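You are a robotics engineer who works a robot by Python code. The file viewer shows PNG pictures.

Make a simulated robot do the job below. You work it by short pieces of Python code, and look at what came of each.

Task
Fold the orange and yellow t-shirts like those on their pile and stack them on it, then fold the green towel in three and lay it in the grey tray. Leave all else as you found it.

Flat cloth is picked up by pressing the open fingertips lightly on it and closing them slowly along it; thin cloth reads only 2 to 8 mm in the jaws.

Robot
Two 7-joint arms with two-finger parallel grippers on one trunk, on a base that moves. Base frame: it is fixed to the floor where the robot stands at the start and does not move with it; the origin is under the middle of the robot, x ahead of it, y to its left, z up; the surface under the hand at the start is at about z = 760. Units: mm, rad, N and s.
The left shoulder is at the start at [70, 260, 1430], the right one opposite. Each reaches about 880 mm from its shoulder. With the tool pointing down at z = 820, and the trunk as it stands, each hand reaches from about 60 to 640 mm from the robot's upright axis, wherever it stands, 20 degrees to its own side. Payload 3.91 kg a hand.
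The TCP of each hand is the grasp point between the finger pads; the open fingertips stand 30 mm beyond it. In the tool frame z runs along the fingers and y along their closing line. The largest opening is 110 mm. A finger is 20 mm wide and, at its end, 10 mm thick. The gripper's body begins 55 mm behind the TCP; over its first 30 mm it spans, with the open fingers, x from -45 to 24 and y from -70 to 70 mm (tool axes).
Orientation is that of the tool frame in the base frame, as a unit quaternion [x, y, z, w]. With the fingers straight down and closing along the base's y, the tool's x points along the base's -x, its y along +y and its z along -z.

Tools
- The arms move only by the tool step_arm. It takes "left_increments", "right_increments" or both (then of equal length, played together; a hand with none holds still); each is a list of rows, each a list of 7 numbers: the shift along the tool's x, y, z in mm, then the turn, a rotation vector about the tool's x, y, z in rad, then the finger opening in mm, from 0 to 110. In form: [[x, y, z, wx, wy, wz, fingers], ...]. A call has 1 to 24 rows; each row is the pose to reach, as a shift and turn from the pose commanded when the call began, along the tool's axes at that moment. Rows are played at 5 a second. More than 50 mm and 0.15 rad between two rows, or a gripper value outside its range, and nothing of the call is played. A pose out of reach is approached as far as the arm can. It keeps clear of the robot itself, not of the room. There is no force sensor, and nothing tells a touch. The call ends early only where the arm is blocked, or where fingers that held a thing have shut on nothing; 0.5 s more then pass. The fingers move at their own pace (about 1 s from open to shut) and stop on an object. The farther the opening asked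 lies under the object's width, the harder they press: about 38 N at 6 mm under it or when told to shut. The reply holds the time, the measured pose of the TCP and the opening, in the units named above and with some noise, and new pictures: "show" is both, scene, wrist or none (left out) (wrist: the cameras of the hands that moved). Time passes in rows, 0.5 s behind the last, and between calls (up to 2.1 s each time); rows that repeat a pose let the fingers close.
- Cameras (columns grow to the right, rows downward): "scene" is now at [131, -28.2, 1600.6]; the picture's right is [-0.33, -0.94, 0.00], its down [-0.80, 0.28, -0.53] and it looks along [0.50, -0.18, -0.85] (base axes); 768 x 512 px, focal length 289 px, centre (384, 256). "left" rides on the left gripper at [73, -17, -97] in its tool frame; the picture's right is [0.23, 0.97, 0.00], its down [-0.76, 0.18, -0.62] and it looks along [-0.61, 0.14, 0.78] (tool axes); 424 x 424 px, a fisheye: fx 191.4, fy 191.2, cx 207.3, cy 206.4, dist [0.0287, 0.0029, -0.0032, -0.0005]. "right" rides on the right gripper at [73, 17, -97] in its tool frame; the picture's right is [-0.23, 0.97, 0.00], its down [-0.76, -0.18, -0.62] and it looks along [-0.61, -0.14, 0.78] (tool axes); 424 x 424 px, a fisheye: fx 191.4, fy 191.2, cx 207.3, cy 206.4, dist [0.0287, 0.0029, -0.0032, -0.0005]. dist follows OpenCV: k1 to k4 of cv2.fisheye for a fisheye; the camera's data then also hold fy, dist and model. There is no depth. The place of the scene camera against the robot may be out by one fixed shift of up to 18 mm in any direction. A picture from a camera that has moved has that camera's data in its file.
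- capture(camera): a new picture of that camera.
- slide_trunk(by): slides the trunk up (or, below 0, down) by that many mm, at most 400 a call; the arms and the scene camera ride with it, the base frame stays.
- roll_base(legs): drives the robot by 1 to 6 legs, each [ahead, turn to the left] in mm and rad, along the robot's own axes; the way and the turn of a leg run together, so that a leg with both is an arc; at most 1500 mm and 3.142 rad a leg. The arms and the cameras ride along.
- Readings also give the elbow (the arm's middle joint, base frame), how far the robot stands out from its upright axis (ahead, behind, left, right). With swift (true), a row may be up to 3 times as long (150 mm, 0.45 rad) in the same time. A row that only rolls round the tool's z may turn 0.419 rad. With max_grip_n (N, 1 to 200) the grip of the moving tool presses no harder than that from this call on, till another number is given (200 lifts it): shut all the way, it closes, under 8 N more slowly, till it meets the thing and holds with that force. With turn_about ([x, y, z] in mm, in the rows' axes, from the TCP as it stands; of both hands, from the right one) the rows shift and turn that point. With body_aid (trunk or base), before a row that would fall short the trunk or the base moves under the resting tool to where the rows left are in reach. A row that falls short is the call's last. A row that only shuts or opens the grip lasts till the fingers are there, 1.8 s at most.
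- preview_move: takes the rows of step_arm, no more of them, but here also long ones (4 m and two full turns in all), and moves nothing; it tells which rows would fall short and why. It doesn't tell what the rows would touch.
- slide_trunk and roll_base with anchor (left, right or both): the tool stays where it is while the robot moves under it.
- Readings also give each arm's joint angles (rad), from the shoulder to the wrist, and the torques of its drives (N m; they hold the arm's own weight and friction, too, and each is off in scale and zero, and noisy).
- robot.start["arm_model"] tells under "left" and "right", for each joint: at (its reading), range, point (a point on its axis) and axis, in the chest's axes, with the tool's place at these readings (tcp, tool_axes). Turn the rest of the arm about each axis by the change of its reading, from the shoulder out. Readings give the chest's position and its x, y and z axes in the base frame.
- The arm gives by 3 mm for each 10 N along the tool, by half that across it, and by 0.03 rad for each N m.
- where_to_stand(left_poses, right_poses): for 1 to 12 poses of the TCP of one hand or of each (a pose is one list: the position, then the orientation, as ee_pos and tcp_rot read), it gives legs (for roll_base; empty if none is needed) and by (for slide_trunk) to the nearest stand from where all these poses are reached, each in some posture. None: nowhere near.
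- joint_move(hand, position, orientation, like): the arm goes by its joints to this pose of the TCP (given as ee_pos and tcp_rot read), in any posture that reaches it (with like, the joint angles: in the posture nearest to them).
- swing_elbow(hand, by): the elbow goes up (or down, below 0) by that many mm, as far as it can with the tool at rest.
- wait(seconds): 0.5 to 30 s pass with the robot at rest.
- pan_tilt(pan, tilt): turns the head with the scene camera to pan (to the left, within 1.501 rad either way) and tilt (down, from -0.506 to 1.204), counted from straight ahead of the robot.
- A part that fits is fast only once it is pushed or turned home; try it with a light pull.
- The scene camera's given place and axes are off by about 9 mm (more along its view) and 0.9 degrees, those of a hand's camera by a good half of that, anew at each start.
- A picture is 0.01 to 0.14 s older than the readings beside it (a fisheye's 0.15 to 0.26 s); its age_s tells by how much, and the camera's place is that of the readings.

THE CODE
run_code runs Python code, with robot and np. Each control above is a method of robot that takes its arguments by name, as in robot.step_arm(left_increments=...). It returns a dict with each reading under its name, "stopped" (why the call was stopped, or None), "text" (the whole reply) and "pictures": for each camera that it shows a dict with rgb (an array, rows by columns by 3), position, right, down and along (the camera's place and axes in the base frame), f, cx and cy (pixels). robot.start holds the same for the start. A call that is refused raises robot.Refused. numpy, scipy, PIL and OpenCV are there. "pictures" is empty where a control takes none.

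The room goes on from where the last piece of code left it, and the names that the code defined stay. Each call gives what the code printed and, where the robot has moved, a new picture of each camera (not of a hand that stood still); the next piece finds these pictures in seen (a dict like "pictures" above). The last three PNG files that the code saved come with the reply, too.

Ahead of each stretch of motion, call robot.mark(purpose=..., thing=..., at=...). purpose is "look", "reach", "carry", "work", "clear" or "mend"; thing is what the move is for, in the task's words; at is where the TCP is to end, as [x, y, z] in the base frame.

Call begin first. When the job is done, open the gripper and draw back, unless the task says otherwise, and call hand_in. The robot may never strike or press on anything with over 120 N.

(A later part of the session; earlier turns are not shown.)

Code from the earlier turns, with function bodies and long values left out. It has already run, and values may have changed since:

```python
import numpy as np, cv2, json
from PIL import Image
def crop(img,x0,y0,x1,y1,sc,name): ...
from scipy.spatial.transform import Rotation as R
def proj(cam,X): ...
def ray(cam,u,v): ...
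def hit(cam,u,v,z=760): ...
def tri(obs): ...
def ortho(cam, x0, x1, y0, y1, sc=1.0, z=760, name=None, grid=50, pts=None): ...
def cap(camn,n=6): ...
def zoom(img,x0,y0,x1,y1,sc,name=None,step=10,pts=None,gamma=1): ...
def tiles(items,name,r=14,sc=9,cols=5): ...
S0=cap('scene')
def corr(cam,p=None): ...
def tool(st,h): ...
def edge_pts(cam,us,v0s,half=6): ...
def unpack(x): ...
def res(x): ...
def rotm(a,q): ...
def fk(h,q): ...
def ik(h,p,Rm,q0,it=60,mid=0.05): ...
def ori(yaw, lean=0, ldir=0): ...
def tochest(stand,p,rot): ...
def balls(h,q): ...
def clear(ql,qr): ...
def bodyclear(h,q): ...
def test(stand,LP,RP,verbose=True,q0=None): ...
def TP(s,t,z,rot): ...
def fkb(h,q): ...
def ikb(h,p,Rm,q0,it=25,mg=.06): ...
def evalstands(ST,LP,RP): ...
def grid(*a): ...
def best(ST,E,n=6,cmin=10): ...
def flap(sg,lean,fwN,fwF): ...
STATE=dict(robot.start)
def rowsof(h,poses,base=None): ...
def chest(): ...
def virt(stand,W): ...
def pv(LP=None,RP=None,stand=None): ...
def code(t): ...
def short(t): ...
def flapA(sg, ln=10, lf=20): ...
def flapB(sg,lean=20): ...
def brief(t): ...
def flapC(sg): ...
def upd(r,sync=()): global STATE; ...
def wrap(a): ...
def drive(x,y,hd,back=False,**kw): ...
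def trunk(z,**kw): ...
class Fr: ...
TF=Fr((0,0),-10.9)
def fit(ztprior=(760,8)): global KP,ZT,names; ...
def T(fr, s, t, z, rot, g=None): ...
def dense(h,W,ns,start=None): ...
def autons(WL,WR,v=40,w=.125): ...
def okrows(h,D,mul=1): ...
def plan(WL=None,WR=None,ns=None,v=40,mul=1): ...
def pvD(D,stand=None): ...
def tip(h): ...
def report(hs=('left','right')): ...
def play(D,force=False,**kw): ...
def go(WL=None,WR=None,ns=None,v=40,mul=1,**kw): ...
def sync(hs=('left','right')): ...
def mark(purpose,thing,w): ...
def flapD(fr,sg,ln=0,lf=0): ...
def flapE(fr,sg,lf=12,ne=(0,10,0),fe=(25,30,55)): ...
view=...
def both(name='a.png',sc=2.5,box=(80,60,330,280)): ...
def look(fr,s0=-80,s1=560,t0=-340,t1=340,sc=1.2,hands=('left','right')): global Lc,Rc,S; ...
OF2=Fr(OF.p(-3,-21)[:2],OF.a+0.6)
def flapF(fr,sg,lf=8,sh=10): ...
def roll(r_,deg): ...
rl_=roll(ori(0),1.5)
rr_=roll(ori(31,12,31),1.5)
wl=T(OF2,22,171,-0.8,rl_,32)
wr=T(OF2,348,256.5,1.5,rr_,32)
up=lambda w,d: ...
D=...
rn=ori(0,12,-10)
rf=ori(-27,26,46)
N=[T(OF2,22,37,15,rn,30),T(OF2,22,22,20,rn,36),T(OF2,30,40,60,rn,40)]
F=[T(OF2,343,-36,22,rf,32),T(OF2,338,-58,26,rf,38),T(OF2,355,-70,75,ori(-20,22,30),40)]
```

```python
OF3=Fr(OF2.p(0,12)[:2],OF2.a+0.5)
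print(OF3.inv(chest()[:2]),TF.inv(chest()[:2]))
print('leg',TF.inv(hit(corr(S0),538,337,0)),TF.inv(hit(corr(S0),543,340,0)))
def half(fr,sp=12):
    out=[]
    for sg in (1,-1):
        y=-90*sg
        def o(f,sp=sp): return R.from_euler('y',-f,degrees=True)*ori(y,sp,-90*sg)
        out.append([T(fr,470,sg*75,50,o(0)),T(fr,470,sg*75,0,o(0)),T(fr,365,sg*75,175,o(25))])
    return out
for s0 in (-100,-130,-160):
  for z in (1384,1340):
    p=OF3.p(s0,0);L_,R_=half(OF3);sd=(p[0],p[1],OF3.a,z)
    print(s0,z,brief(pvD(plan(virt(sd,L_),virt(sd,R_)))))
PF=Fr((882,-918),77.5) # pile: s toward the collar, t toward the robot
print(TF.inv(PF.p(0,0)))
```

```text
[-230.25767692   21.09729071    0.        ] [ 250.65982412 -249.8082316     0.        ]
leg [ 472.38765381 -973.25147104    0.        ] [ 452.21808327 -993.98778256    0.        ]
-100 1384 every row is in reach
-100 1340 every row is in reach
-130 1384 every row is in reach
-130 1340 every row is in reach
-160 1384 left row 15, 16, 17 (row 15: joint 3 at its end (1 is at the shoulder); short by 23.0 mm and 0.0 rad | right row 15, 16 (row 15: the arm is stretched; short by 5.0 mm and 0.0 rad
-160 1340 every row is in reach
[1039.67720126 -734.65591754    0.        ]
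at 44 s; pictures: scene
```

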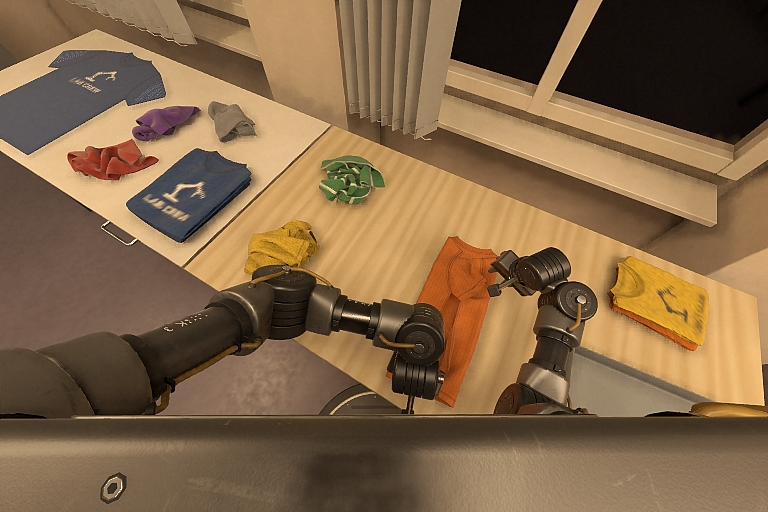

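```python
def o2(sg,f,sp=12): return R.from_euler('y',-f,degrees=True)*ori(-90*sg,sp,-90*sg)
for s0 in (-330,-380,-430):
    p=OF3.p(s0,0);sd=(p[0],p[1],OF3.a,1384)
    W=[[T(OF3,365+s0+130,sg*75,175,o2(sg,25)),T(OF3,15,sg*75,16,o2(sg,50)),T(OF3,-10,sg*75,50,o2(sg,35)),T(OF3,10,sg*72,0,o2(sg,0))] for sg in (1,-1)]
    print(s0,brief(pvD(plan(virt(sd,W[0]),virt(sd,W[1])))))
def lay(top,fl=(25,20),bl=(35,15)):
    out=[]
    for t,yaw,f in ((-72,90,fl[0]),(72,-90,fl[1])):
        W=[]
        for s_,z,k in ((-105,240,0),(-100,205,0),(-40,140,.33),(30,70,.66),(88,18,1),(100,70,1)):
            b=bl[0]+(bl[1]-bl[0])*k
            W.append(T(PF,s_,t,top+z,R.from_euler('y',b,degrees=True)*ori(yaw,f,-90)))
        out.append(W)
    return out
L_,R_=lay(35);print(PF.R.inv().apply(L_[0][1].apply([0,0,1])))
out=[]
for u,v,hd,z in grid([420],[-600,-520,-440],[0,-10,-20,-30],[1430,1380]):
    p=TF.p(u,v);sd=(p[0],p[1],TF.a+hd,z)
    out.append((short(pvD(plan(virt(sd,L_),virt(sd,R_)))),u,v,hd,z))
out.sort();print(np.array(out[:8]).round())
```

```text
-330 every row is in reach
-380 every row is in reach
-430 every row is in reach
[-0.51983679 -0.42261826 -0.74240388]
[[   8.  420. -600.  -20. 1380.]
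 [   9.  420. -520.  -20. 1430.]
 [  11.  420. -600.  -10. 1380.]
 [  13.  420. -440.  -30. 1380.]
 [  20.  420. -520.  -20. 1380.]
 [  22.  420. -600.  -30. 1380.]
 [  26.  420. -440.    0. 1380.]
 [  28.  420. -520.    0. 1430.]]
at 44 s; pictures: scene
```

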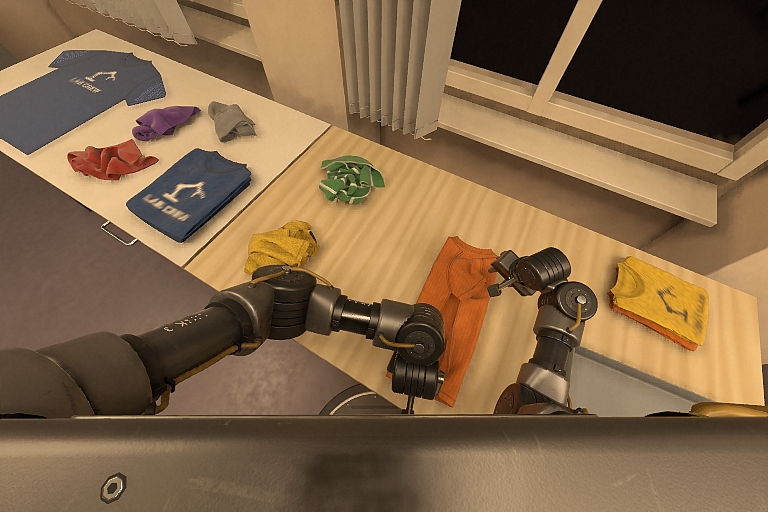

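```python
mark('reach','orange t-shirt',T(OF3,470,75,0,o2(1,0)))
c_=chest()
upd(robot.roll_base(legs=[[0,float(np.radians(OF3.a-1.5-c_[2]))],[100,0]]),('left','right'));print(chest(),OF3.inv(chest()[:2]))
W=[[T(OF3,468,sg*75,35,o2(sg,0),36)] for sg in (1,-1)]
W[0]=[T(OF3,300,70,110,o2(1,0),38)]+W[0];W[1]=[T(OF3,420,-220,100,ori(35,14,40),38)]+W[1]
go(*W,v=45)
Lc=cap('left');Rc=cap('right')
a=view(OF3,Lc,330,540,-130,150,2.5,grid=20);b=view(OF3,Rc,330,540,-150,130,2.5,grid=20)
Image.fromarray(np.hstack([a,b])).save('a.png')
```

```text
[ 294.1        -305.3          -7.52156978 1384.4       ] [-134.26921688   18.26611791    0.        ]
rows 19
left tip [ 899.9 -309.7  794.3] err [ 0.8  0.5 -0.6] rot [ 0.001 -0.001  0.001] gap 37.3 q [1.14, -0.07, -2.096, 0.504, -0.796, 0.323, 0.817] tq [23.3, -1.07, 2.82, -1.02]
right tip [ 883.4 -460.6  794.3] err [-0.3 -1.2 -0.7] rot [ 0.004  0.002 -0.   ] gap 36.0 q [0.808, -0.077, -0.297, 0.417, -0.777, -1.03, -0.625] tq [22.41, -1.88, 1.45, 6.08]
clock 51.9 chest [ 296.  -305.3   -7.5 1383.7]
at 52 s; pictures: scene, right, left, a.png
```

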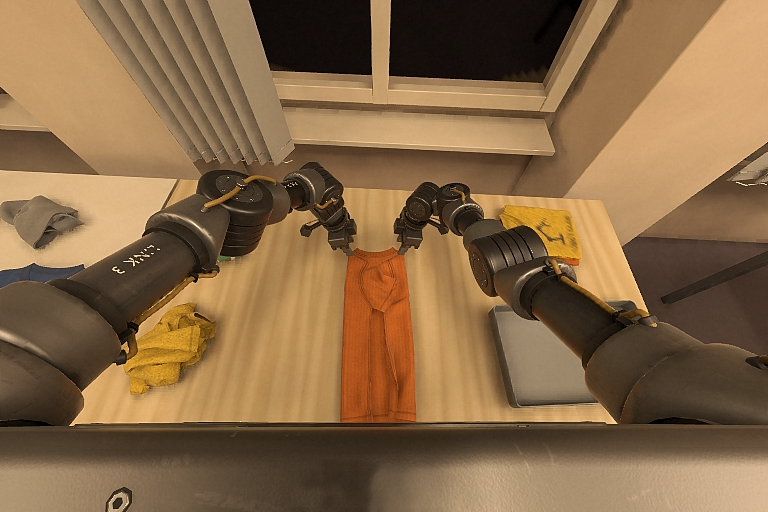

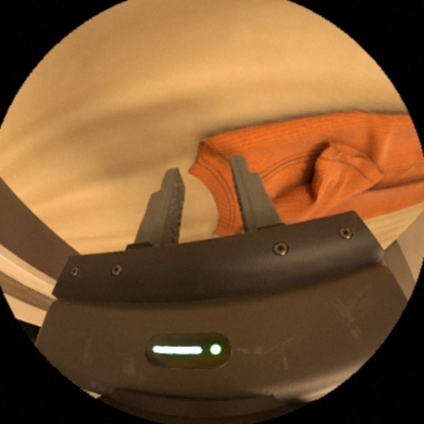

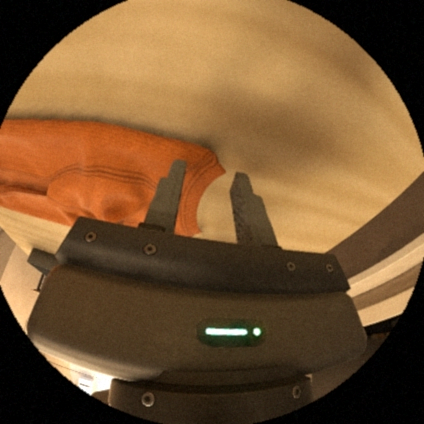

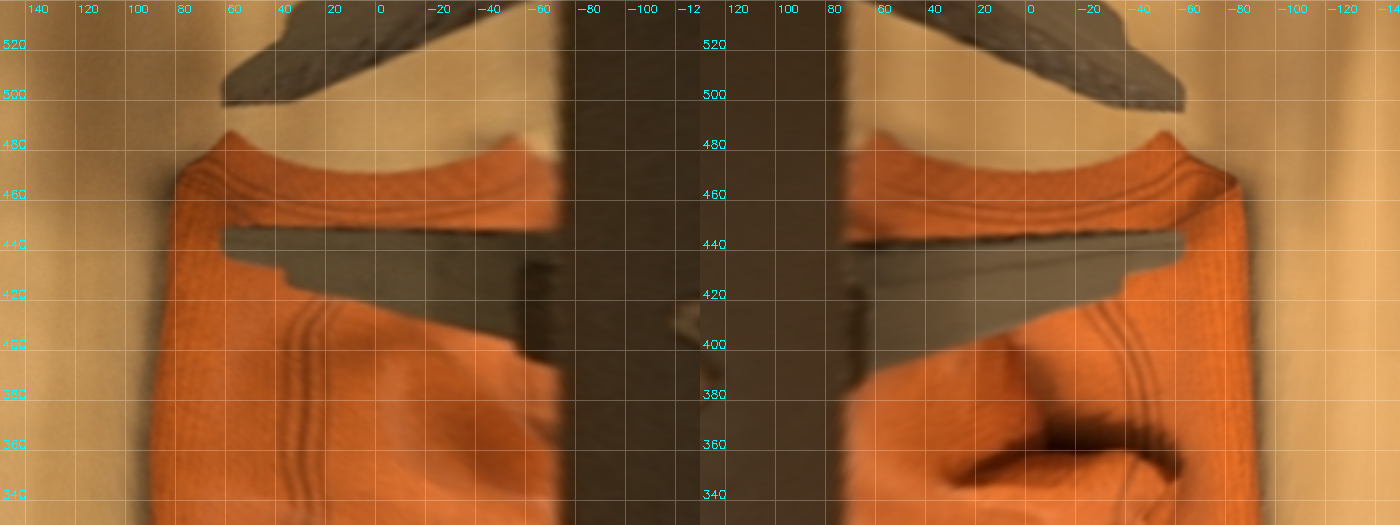

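```python
def pinch(wl,wr,g,pre=None,nd=3,nc=6,**kw):
    W=[];
    for w in (wl,wr):
        W.append(None if w is None else [(*w[:2],g),(*w[:2],g),(*w[:2],0),(*w[:2],0)])
    ns=[nd,1,nc,1]
    if pre is not None:
        W=[None if w is None else list(p)+w for p,w in zip(pre,W)];ns=[1]*len(pre[0] or pre[1])+ns
    return go(*W,ns=ns,**kw)
wl=T(OF3,466,67,0.6,roll(o2(1,0,9),3));wr=T(OF3,466,-68,0.6,roll(o2(-1,0,9),-3))
pinch(wl,wr,36);both('c.png');
```

```text
NOT PLAYED: left hand would fall short: row 2, 3, 4, 5, 6, 7, 8, 9, 10, 11 (row 2: joint 3 at its end (1 is at the shoulder); short by 7.0 mm and 0.017 rad; the last pose is in reach with the trunk moved by -100.0 mm; with body_aid the robot looks for a place from which the rows are in reach)
right hand would fall short: row 3, 4, 5, 6, 7, 8, 9, 10, 11 (row 3: the arm is stretched; short by 5.0 mm and 0.017 rad; the last pose is in reach with the trunk moved by -150.0 mm; with body_aid the robot looks for a place from which the rows are in reach)
at 52 s; pictures: scene, c.png
```

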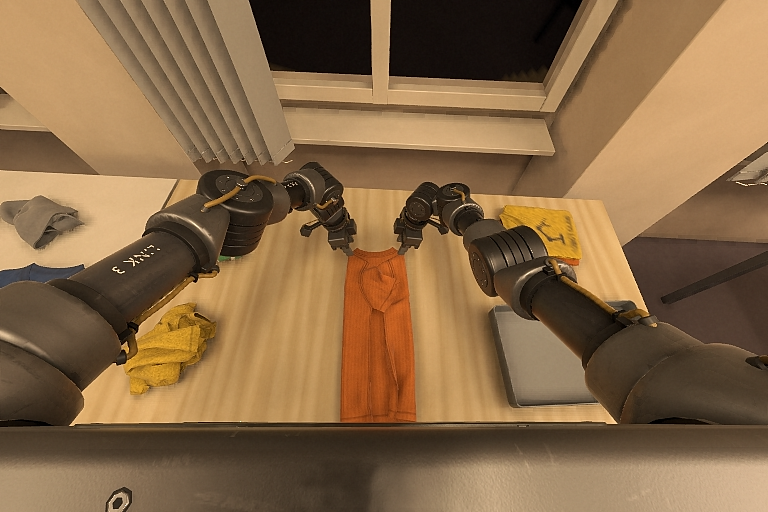

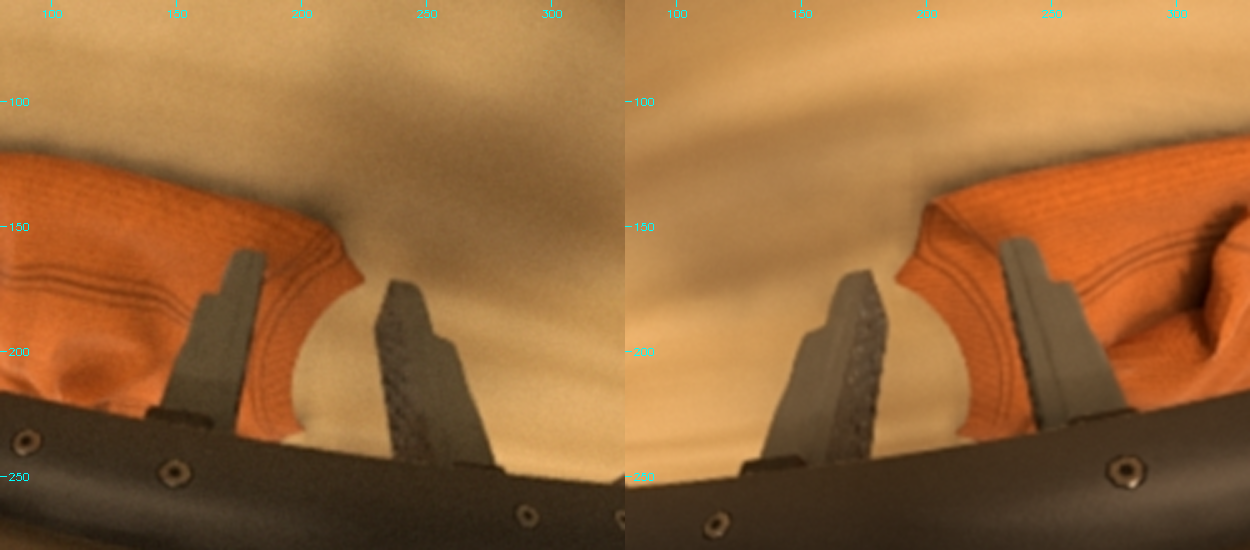

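```python
c_=chest()
for dz in (24,50):
    print(dz,brief(pv([wl],[wr],(c_[0],c_[1],c_[2],c_[3]-dz))['text']))
if 'every' in pv([wl],[wr],(c_[0],c_[1],c_[2],c_[3]-24))['text']:
    trunk(c_[3]-24)
else: trunk(c_[3]-50,anchor='both')
pinch(wl,wr,36,nd=2);both('c.png');
```

```text
24 every row is in reach
50 every row is in reach
[ 295.4 -305.2   -7.5 1360.6]
rows 10
left tip [ 894.5 -318.9  764. ] err [-1.5 -0.8  3.4] rot [-0.004  0.005 -0.001] gap 5.6 q [1.089, -0.232, -2.578, 0.26, -0.597, 0.716, 1.124] tq [20.37, -2.84, 1.22, -3.29]
right tip [ 882.5 -451.2  764.6] err [0.1 1.3 4. ] rot [-0.007  0.001  0.002] gap 2.2 q [0.899, -0.169, -0.229, 0.169, -0.478, -1.045, -0.913] tq [19.33, -1.3, 0.29, 4.02]
clock 61.5 chest [ 293.7 -304.9   -7.5 1360.6]
at 62 s; pictures: scene, right, left, c.png
```

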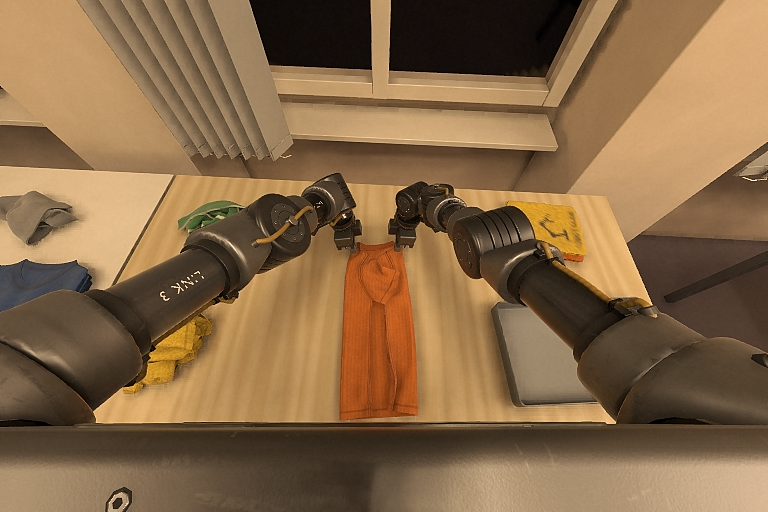

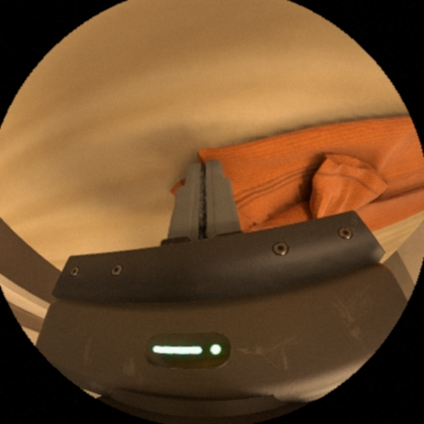

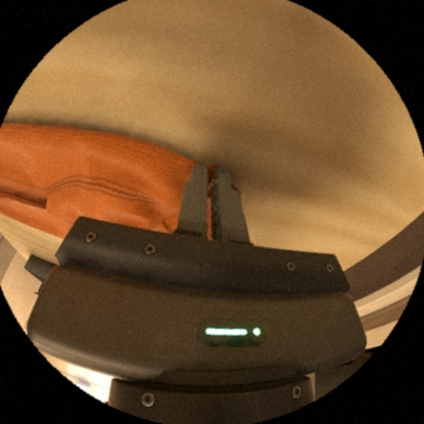

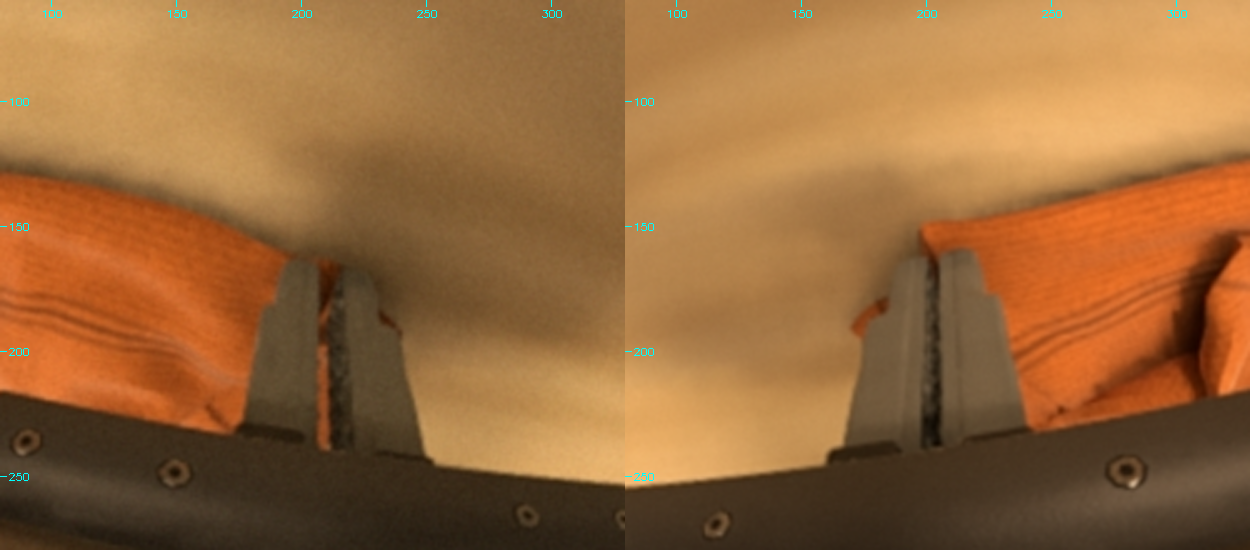

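```python
S=cap('scene');view(OF3,S,-60,540,-200,200,1.3,'a.png')
def hw(sg): return [T(OF3,432,sg*67.5,80,o2(sg,10,10)),T(OF3,360,sg*67.5,158,o2(sg,25,12))]
c_=chest();B=215
def back(W,B): 
    d=B*np.array([np.cos(np.radians(c_[2])),np.sin(np.radians(c_[2])),0]);return [(w[0]+d,*w[1:]) for w in W]
def hw2(sg): return [T(OF3,85,sg*67.5,95,o2(sg,42,12)),T(OF3,40,sg*67.5,20,o2(sg,55,12))]
def hw3(sg): return [T(OF3,15,sg*67.5,30,o2(sg,55,12)),T(OF3,0,sg*70,70,o2(sg,30,12)),T(OF3,25,sg*72,0,o2(sg,0,10))]
print(brief(pvD(plan(*[hw(sg)+back(hw2(sg)+hw3(sg),B) for sg in (1,-1)]))))
```

```text
right row 20 (row 20: the arm would meet the robot's body; short by 6.0 mm and 0.035 rad
at 62 s; pictures: scene, a.png
```

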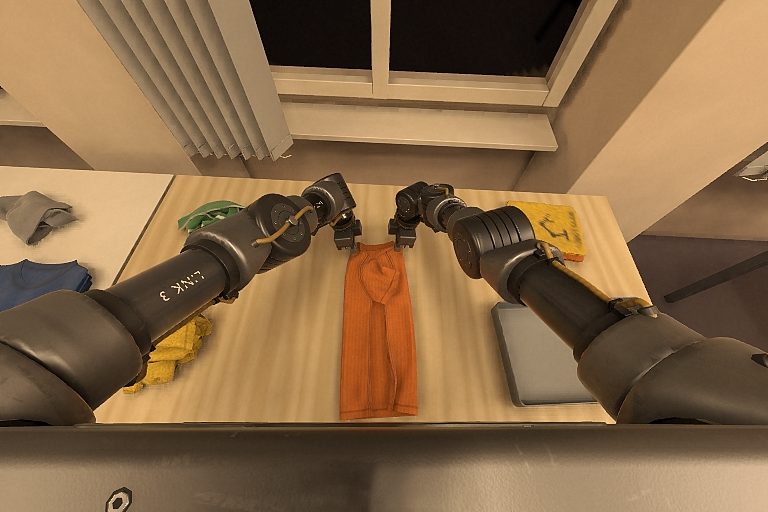

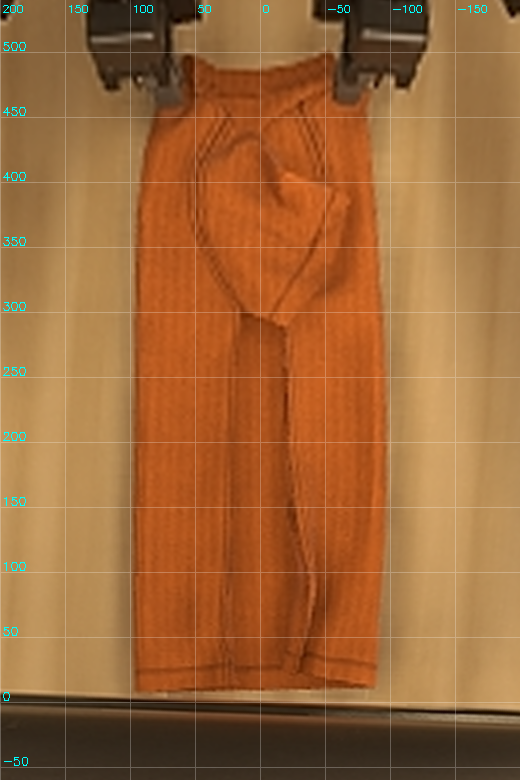

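```python
def hw(sg): return [T(OF3,400,sg*68+1,95,o2(sg,15,10)),T(OF3,262,sg*68+1,200,o2(sg,38,12))]
def hw2(sg): return [T(OF3,135,sg*68+1,122,o2(sg,46,12)),T(OF3,36,sg*68+1,22,o2(sg,55,12))]
B=230
print(brief(pvD(plan(*[hw(sg)+back(hw(sg)[1:]+hw2(sg)+hw3(sg),B) for sg in (1,-1)]))))
mark('work','orange t-shirt',hw2(1)[-1])
if go(hw(1),hw(-1),ns=[5,6]):
    r_=upd(robot.roll_base(legs=[[-B,0]],anchor='both'),('left','right'));print(r_['text'][:200]);report();look(OF3,-60,540,-250,250)
```

```text
left row 6, 16, 17 (row 6: joint 2, 3, 5 at its end (1 is at the shoulder); short by 4.0 mm and 0.017 rad
NOT PLAYED: left hand would fall short: row 11 (row 11: joint 2, 3, 5 at its end (1 is at the shoulder); short by 7.0 mm and 0.017 rad; another posture of the arm reaches the last pose; with body_aid the robot looks for a place from which the rows are in reach)
right hand would fall short: row 11 (row 11: joint 3, 5 at its end (1 is at the shoulder); short by 6.0 mm and 0.017 rad; another posture of the arm reaches the last pose; with body_aid the robot looks for a place from which the rows are in reach)
at 62 s; pictures: scene
```

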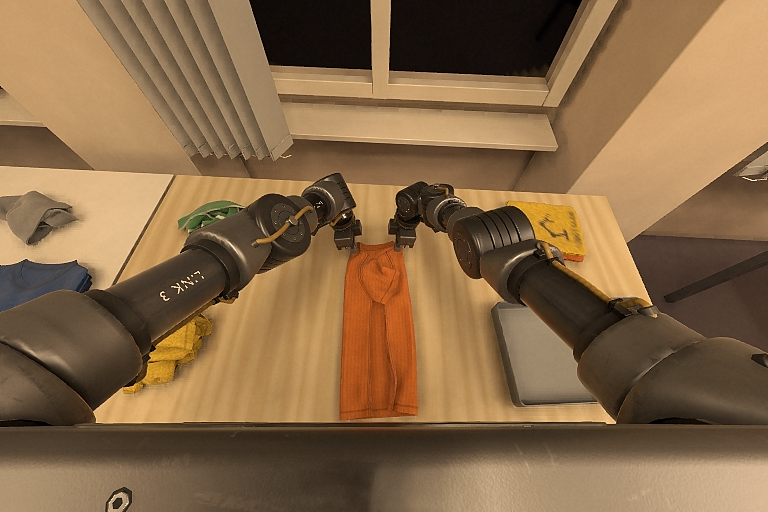

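```python
for ap in ((300,178,35),(300,178,48),(262,200,50),(262,200,60),(330,155,30)):
    def hw(sg): return [T(OF3,405,sg*68+1,90,o2(sg,ap[2]*.45,10)),T(OF3,ap[0],sg*68+1,ap[1],o2(sg,ap[2],12))]
    def hw2(sg): return [T(OF3,240,sg*68+1,198,o2(sg,max(ap[2],42),12)),T(OF3,135,sg*68+1,122,o2(sg,max(ap[2],48),12)),T(OF3,36,sg*68+1,22,o2(sg,55,12))]
    print(ap,brief(pvD(plan(*[hw(sg) for sg in (1,-1)]))),'||',brief(pvD(plan(*[hw(sg)+back(hw(sg)[1:]+hw2(sg)+hw3(sg),B) for sg in (1,-1)]))))
print(STATE['left_elbow'],STATE['right_elbow'])
```

```text
(300, 178, 35) every row is in reach || left row 16, 17 (row 16: joint 3 at its end (1 is at the shoulder); short by 31.0 mm and 0.017 rad
(300, 178, 48) every row is in reach || left row 6, 16, 17 (row 6: joint 5 at its end (1 is at the shoulder); short by 12.0 mm and 0.087 rad
(262, 200, 50) left row 8, 9 (row 8: joint 3, 5 at its end (1 is at the shoulder); short by 11.0 mm and 0.035 rad || left row 6, 7, 8, 16, 17 (row 6: joint 3, 5 at its end (1 is at the shoulder); short by 23.0 mm and 0.07 rad
(262, 200, 60) every row is in reach || left row 17 (row 17: joint 3 at its end (1 is at the shoulder); short by 14.0 mm and 0.017 rad | right row 24 (row 24: the arm would meet the robot's body; short by 15.0 mm and 0.052 rad
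(330, 155, 30) every row is in reach || left row 16, 17 (row 16: joint 3 at its end (1 is at the shoulder); short by 31.0 mm and 0.017 rad
[694.0, -200.0, 1169.0] [647.0, -543.0, 1153.0]
at 62 s; pictures: scene
```

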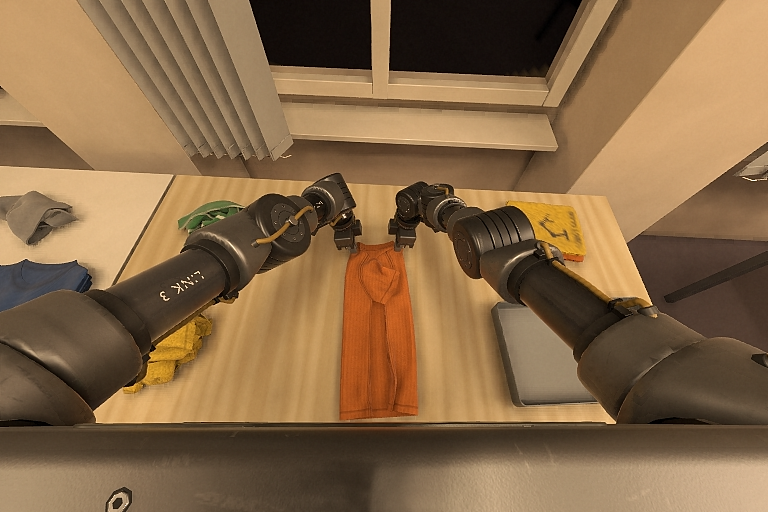

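```python
ap=(300,178,36)
def hw(sg): return [T(OF3,405,sg*68+1,90,o2(sg,ap[2]*.45,10)),T(OF3,ap[0],sg*68+1,ap[1],o2(sg,ap[2],12))]
mark('work','orange t-shirt',hw2(1)[-1])
if go(hw(1),hw(-1),ns=[5,5]):
    r_=upd(robot.roll_base(legs=[[-B,0]],anchor='both'),('left','right'));print(r_['text'][:200]);report();look(OF3,-60,540,-250,250)
    print(STATE['left_elbow'],STATE['right_elbow'])
    print(brief(pvD(plan(*[hw2(sg)+hw3(sg) for sg in (1,-1)]))))
```

```text
rows 10
left tip [ 732.1 -298.2  938.3] err [0.7 0.9 0.3] rot [-0.002 -0.001  0.001] gap 1.7 q [1.388, 0.042, -2.154, 2.166, -1.433, -1.112, 2.244] tq [17.51, 0.11, 5.5, 3.07]
right tip [ 717.8 -434.1  938. ] err [0.5 0.4 0.1] rot [-0.006  0.002  0.   ] gap 2.0 q [0.002, -0.035, -0.229, 2.185, -1.182, -1.506, -0.253] tq [8.78, -2.17, -0.39, 6.57]
clock 64.9 chest [ 296.3 -304.3   -7.5 1360.4]
clock: 70.2
left_ee_pos: [710.0, -289.7, 961.9]
left_tcp_rot: [0.723, 0.611, 0.131, 0.295]
left_finger_gap: 1.7
left_joint angles: [1.442, 0.237, -2.047, 1.461, -0.595, -0.571, 1.044]
left_joint torqu
left tip [ 726.5 -297.7  938.1] err [0. 0. 0.] rot [0. 0. 0.] gap 1.7 q [1.442, 0.237, -2.047, 1.461, -0.595, -0.571, 1.044] tq [23.82, 0.07, 6.9, 0.98]
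right tip [ 712.1 -432.9  938.2] err [0. 0. 0.] rot [0. 0. 0.] gap 2.0 q [0.613, 0.145, -0.534, 1.435, -0.77, -1.117, -0.319] tq [20.21, -1.1, 3.59, 6.85]
clock 70.2 chest [  62.9 -274.8   -7.4 1361.1]
[540.0, -12.0, 1299.0] [330.0, -611.0, 1068.0]
left row 19 (row 19: the arm would meet the robot's body; short by 7.0 mm and 0.035 rad
at 70 s; pictures: scene, right, left, a.png, b.png
```

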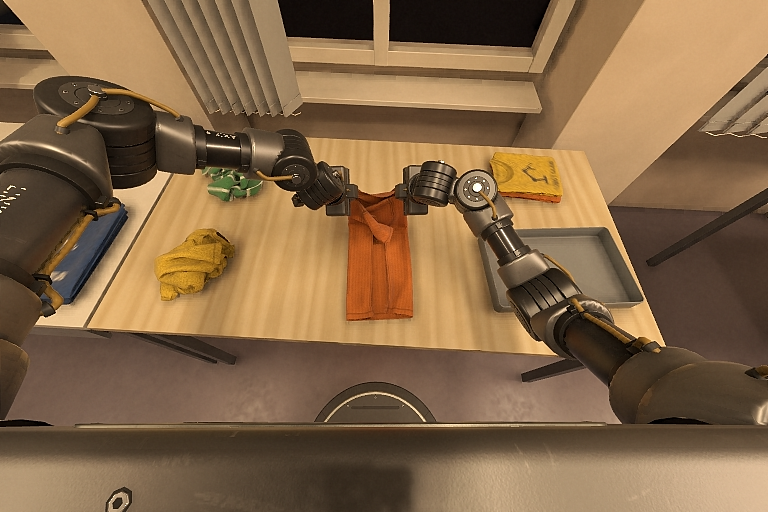

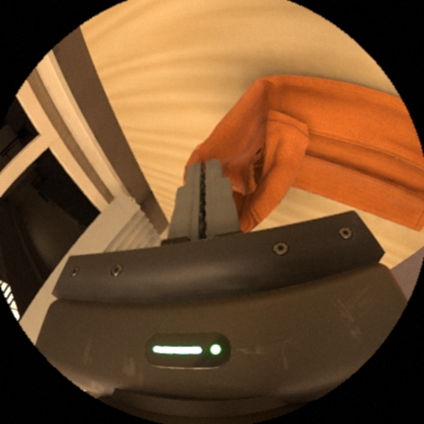

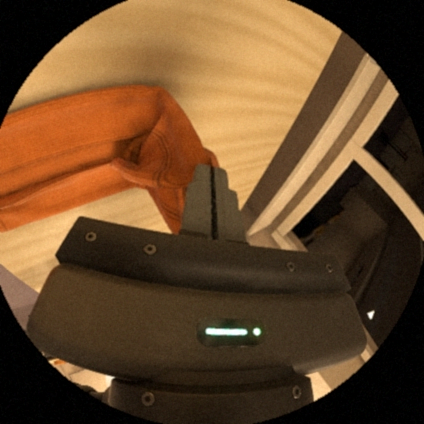

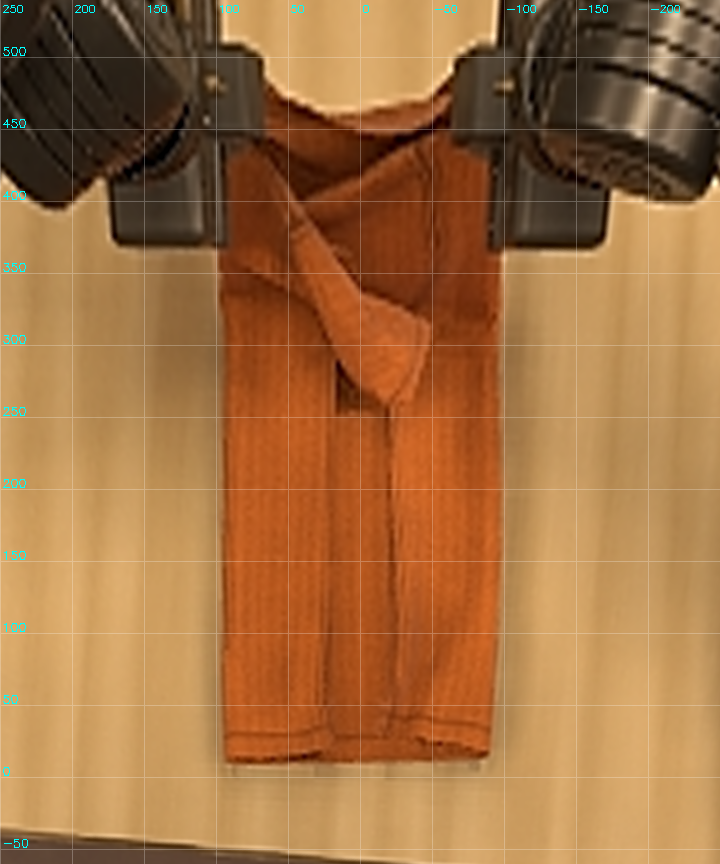

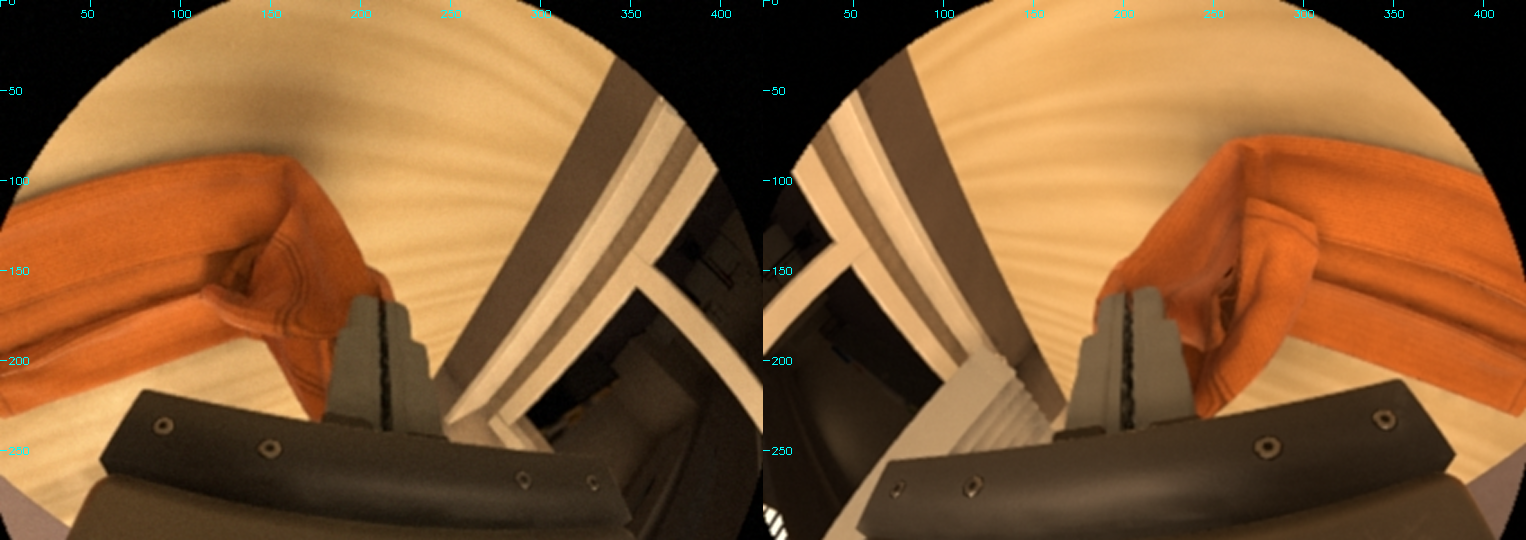

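```python
upd(robot.swing_elbow(hand='left',by=-230),('left',));print(STATE['left_elbow'],STATE['left_joint angles'])
def hw2(sg): return [T(OF3,235,sg*68+1,196,o2(sg,42,12)),T(OF3,130,sg*68+1,120,o2(sg,50,12)),T(OF3,34,sg*68+1,22,o2(sg,56,12))]
go(hw2(1),hw2(-1),ns=[3,4,6]);look(OF3,-100,340,-220,220,1.7)
```

```text
[409.0, -19.0, 1071.0] [0.625, 0.147, -0.614, 1.447, -0.702, -1.145, -0.248]
rows 13
left tip [ 466.4 -270.3  782.6] err [-0.1  1.7  0.8] rot [ 0.003  0.007 -0.003] gap 1.7 q [0.394, 0.288, -1.95, 1.552, 1.272, -0.819, -0.845] tq [8.09, -0.64, 3.03, 6.32]
right tip [ 453.7 -406.3  781.8] err [ 0.8  1.  -0.2] rot [ 0.001 -0.002 -0.001] gap 2.0 q [0.276, 0.4, -1.709, 1.618, 1.066, -0.663, -0.899] tq [7.35, 1.04, 2.17, 5.89]
clock 76.5 chest [  63.  -274.9   -7.4 1361.8]
at 77 s; pictures: scene, right, left, a.png, b.png
```

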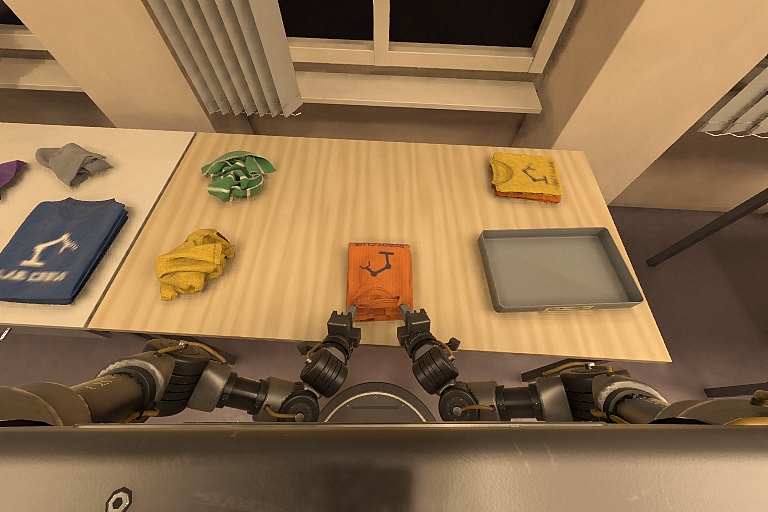

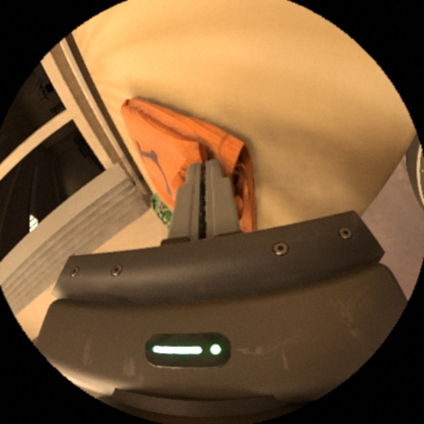

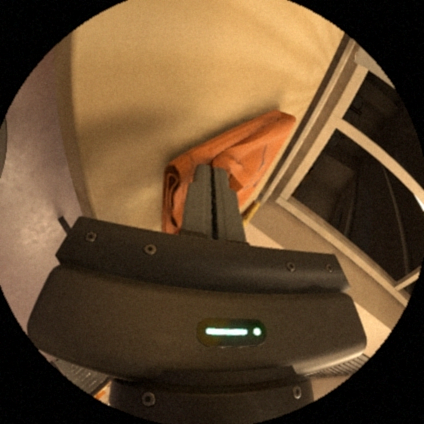

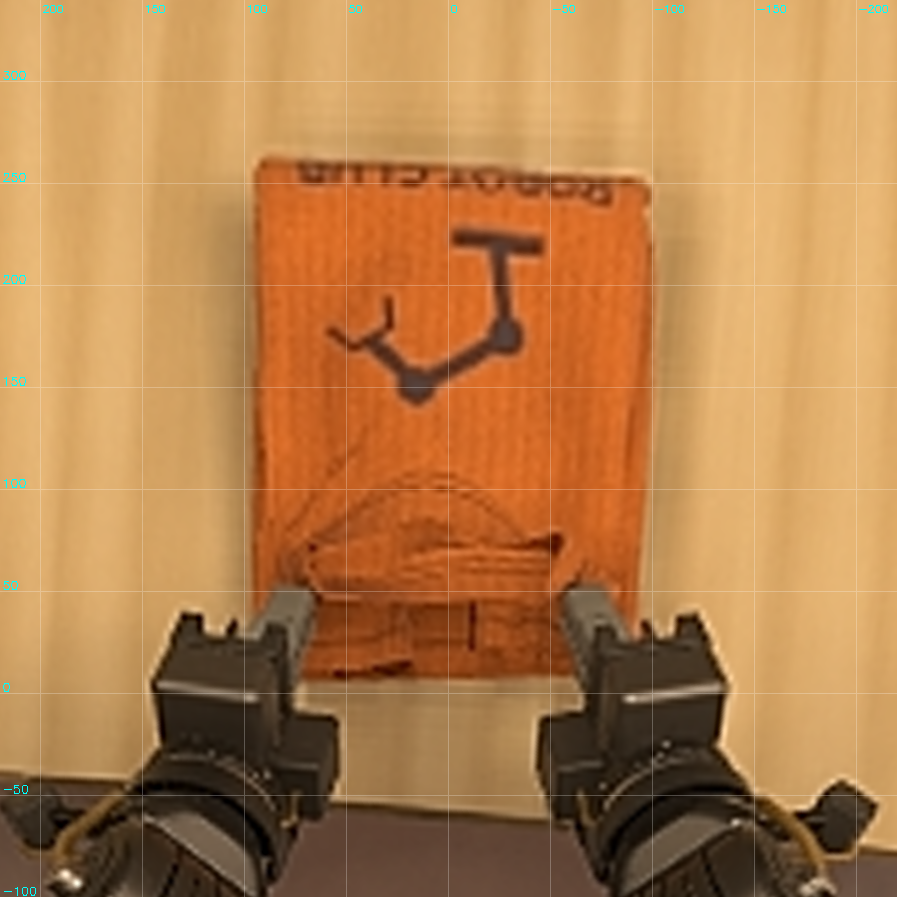

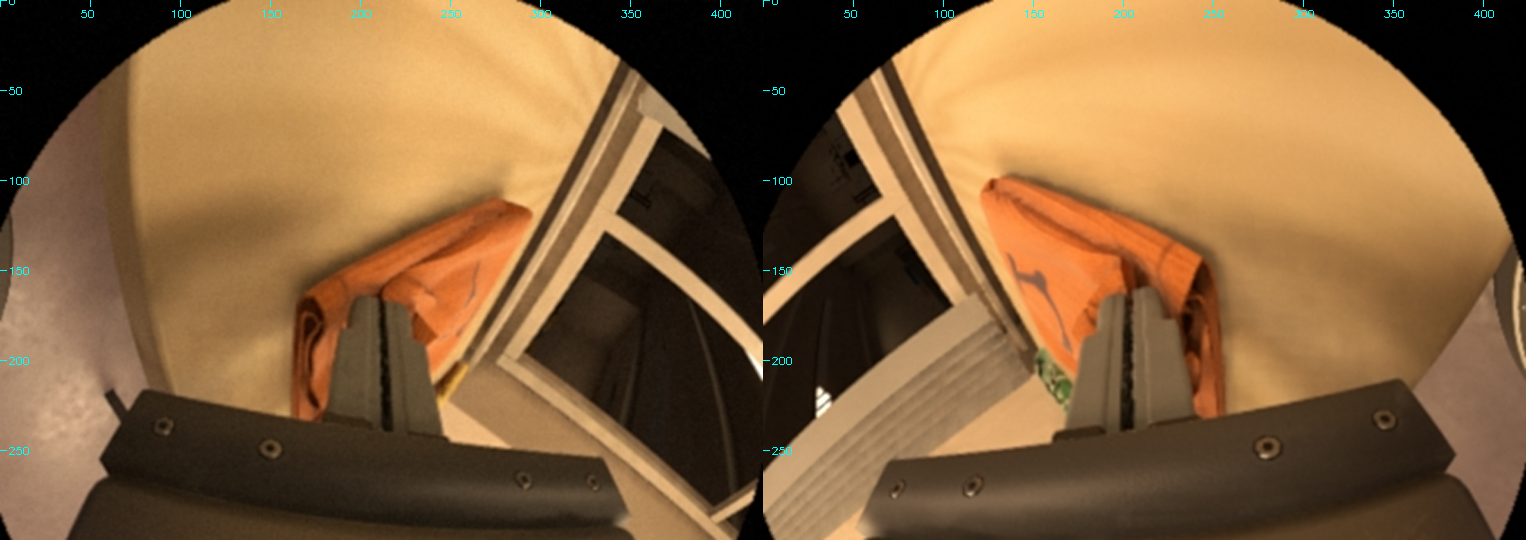

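```python
def rel(sg): return [T(OF3,24,sg*66+1,27,o2(sg,52,12),22),T(OF3,0,sg*60+1,24,o2(sg,42,12),26),T(OF3,-25,sg*62+1,28,o2(sg,30,12),34),T(OF3,5,sg*72+1,60,o2(sg,5,10),56)]
mark('clear','orange t-shirt',rel(1)[-1])
go(rel(1),rel(-1),ns=[3,3,3,4]);look(OF3,-100,340,-220,220,1.7)
```

```text
rows 13
left tip [ 438.1 -263.8  820.4] err [0.  1.2 0.5] rot [ 0.003  0.004 -0.004] gap 55.6 q [-0.099, -0.154, -0.291, 1.874, -0.281, -1.695, -1.009] tq [7.16, -4.47, -1.67, 8.34]
right tip [ 424.1 -407.4  819.4] err [ 0.5  1.  -0.6] rot [-0.004 -0.002  0.   ] gap 55.9 q [-0.108, -0.147, -0.25, 1.894, -0.143, -1.703, -1.241] tq [7.53, -3.74, -1.42, 7.23]
clock 82.4 chest [  63.2 -275.1   -7.4 1361.3]
at 82 s; pictures: scene, right, left, a.png, b.png
```

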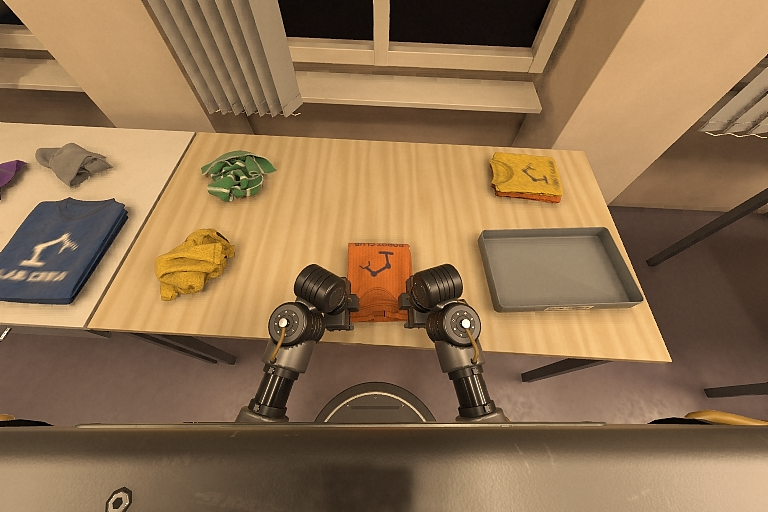

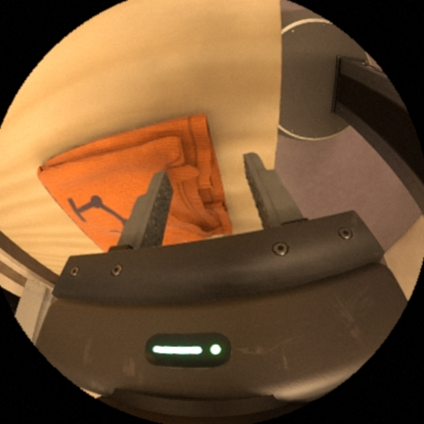

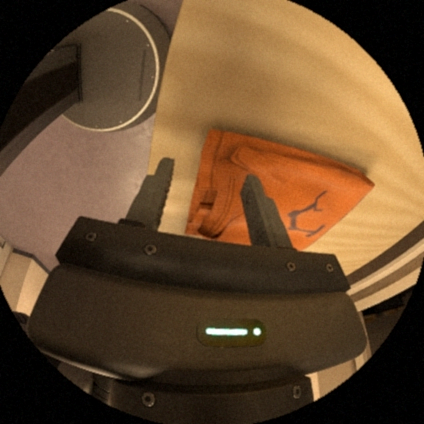

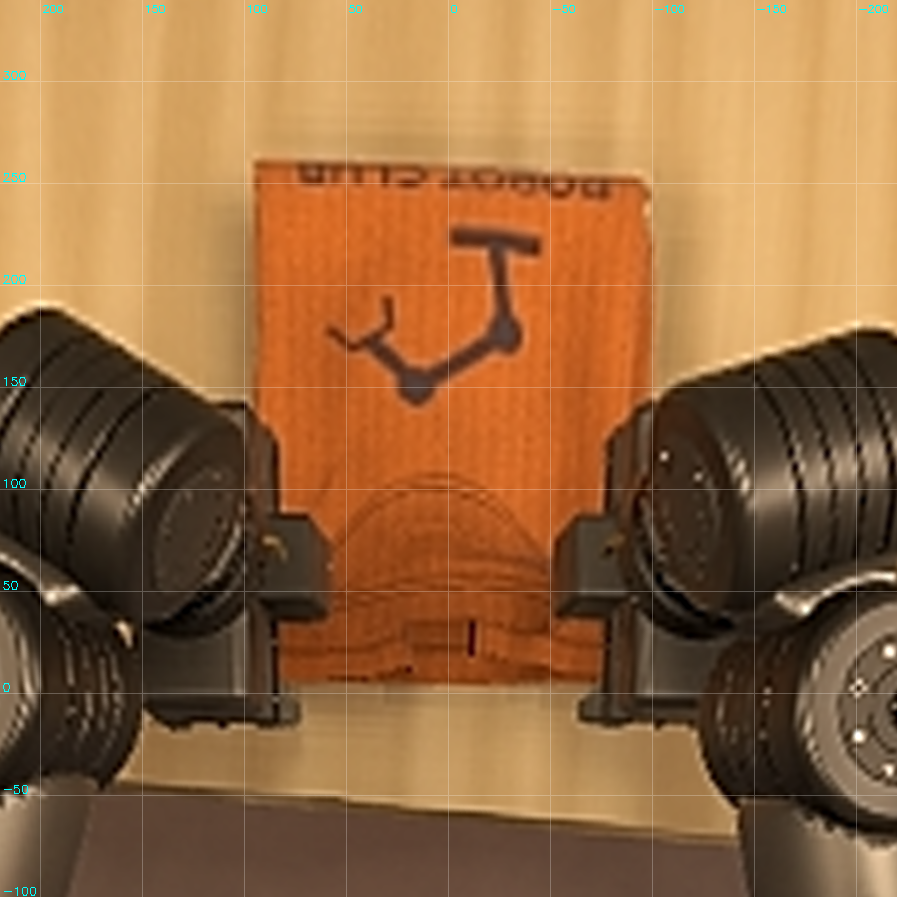

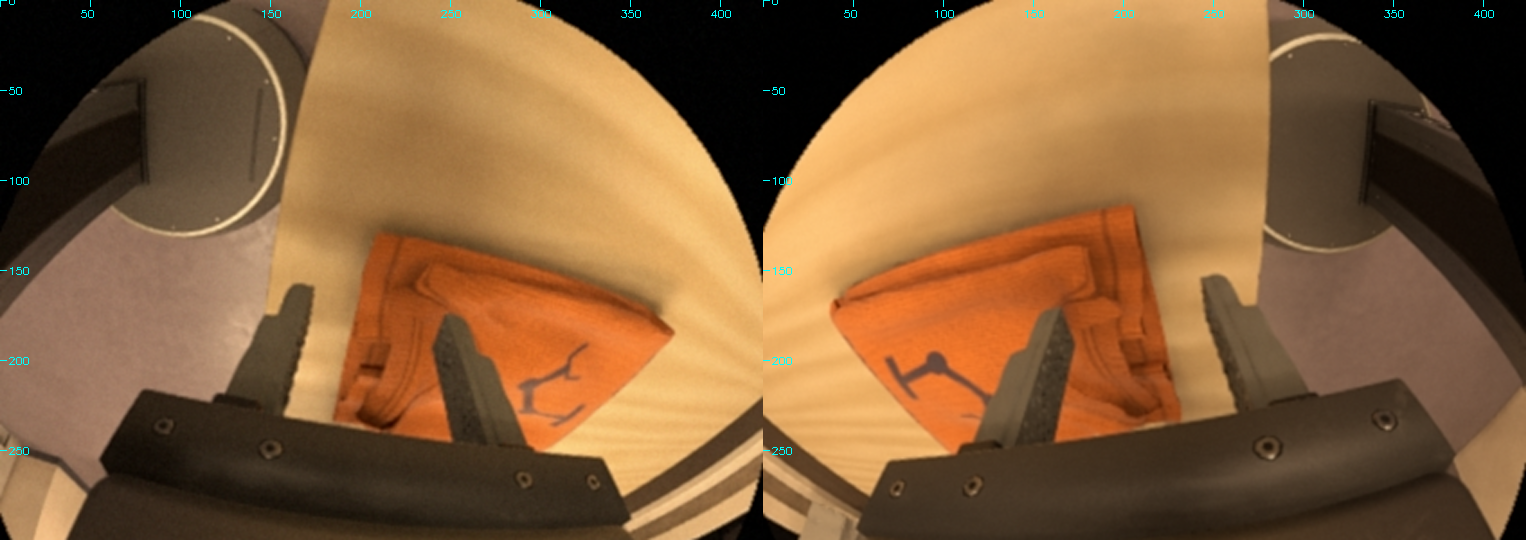

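```python
Lc=cap('left');Rc=cap('right')
a=view(OF3,Lc,-40,140,-60,130,4,z=772,grid=20);b=view(OF3,Rc,-40,140,-130,60,4,z=772,grid=20)
Image.fromarray(np.hstack([a,b])).save('a.png')
Image.fromarray(np.hstack([zoom(Lc['rgb'],170,110,390,260,3.5,step=20),zoom(Rc['rgb'],30,100,250,250,3.5,step=20)])).save('b.png')
print(OF3.inv(tri([(corr(Lc),374,183),(corr(S),348.5,243)])[0]))
```

```text
[243.48413113  88.56134149 786.13367109]
at 82 s; pictures: a.png, b.png
```

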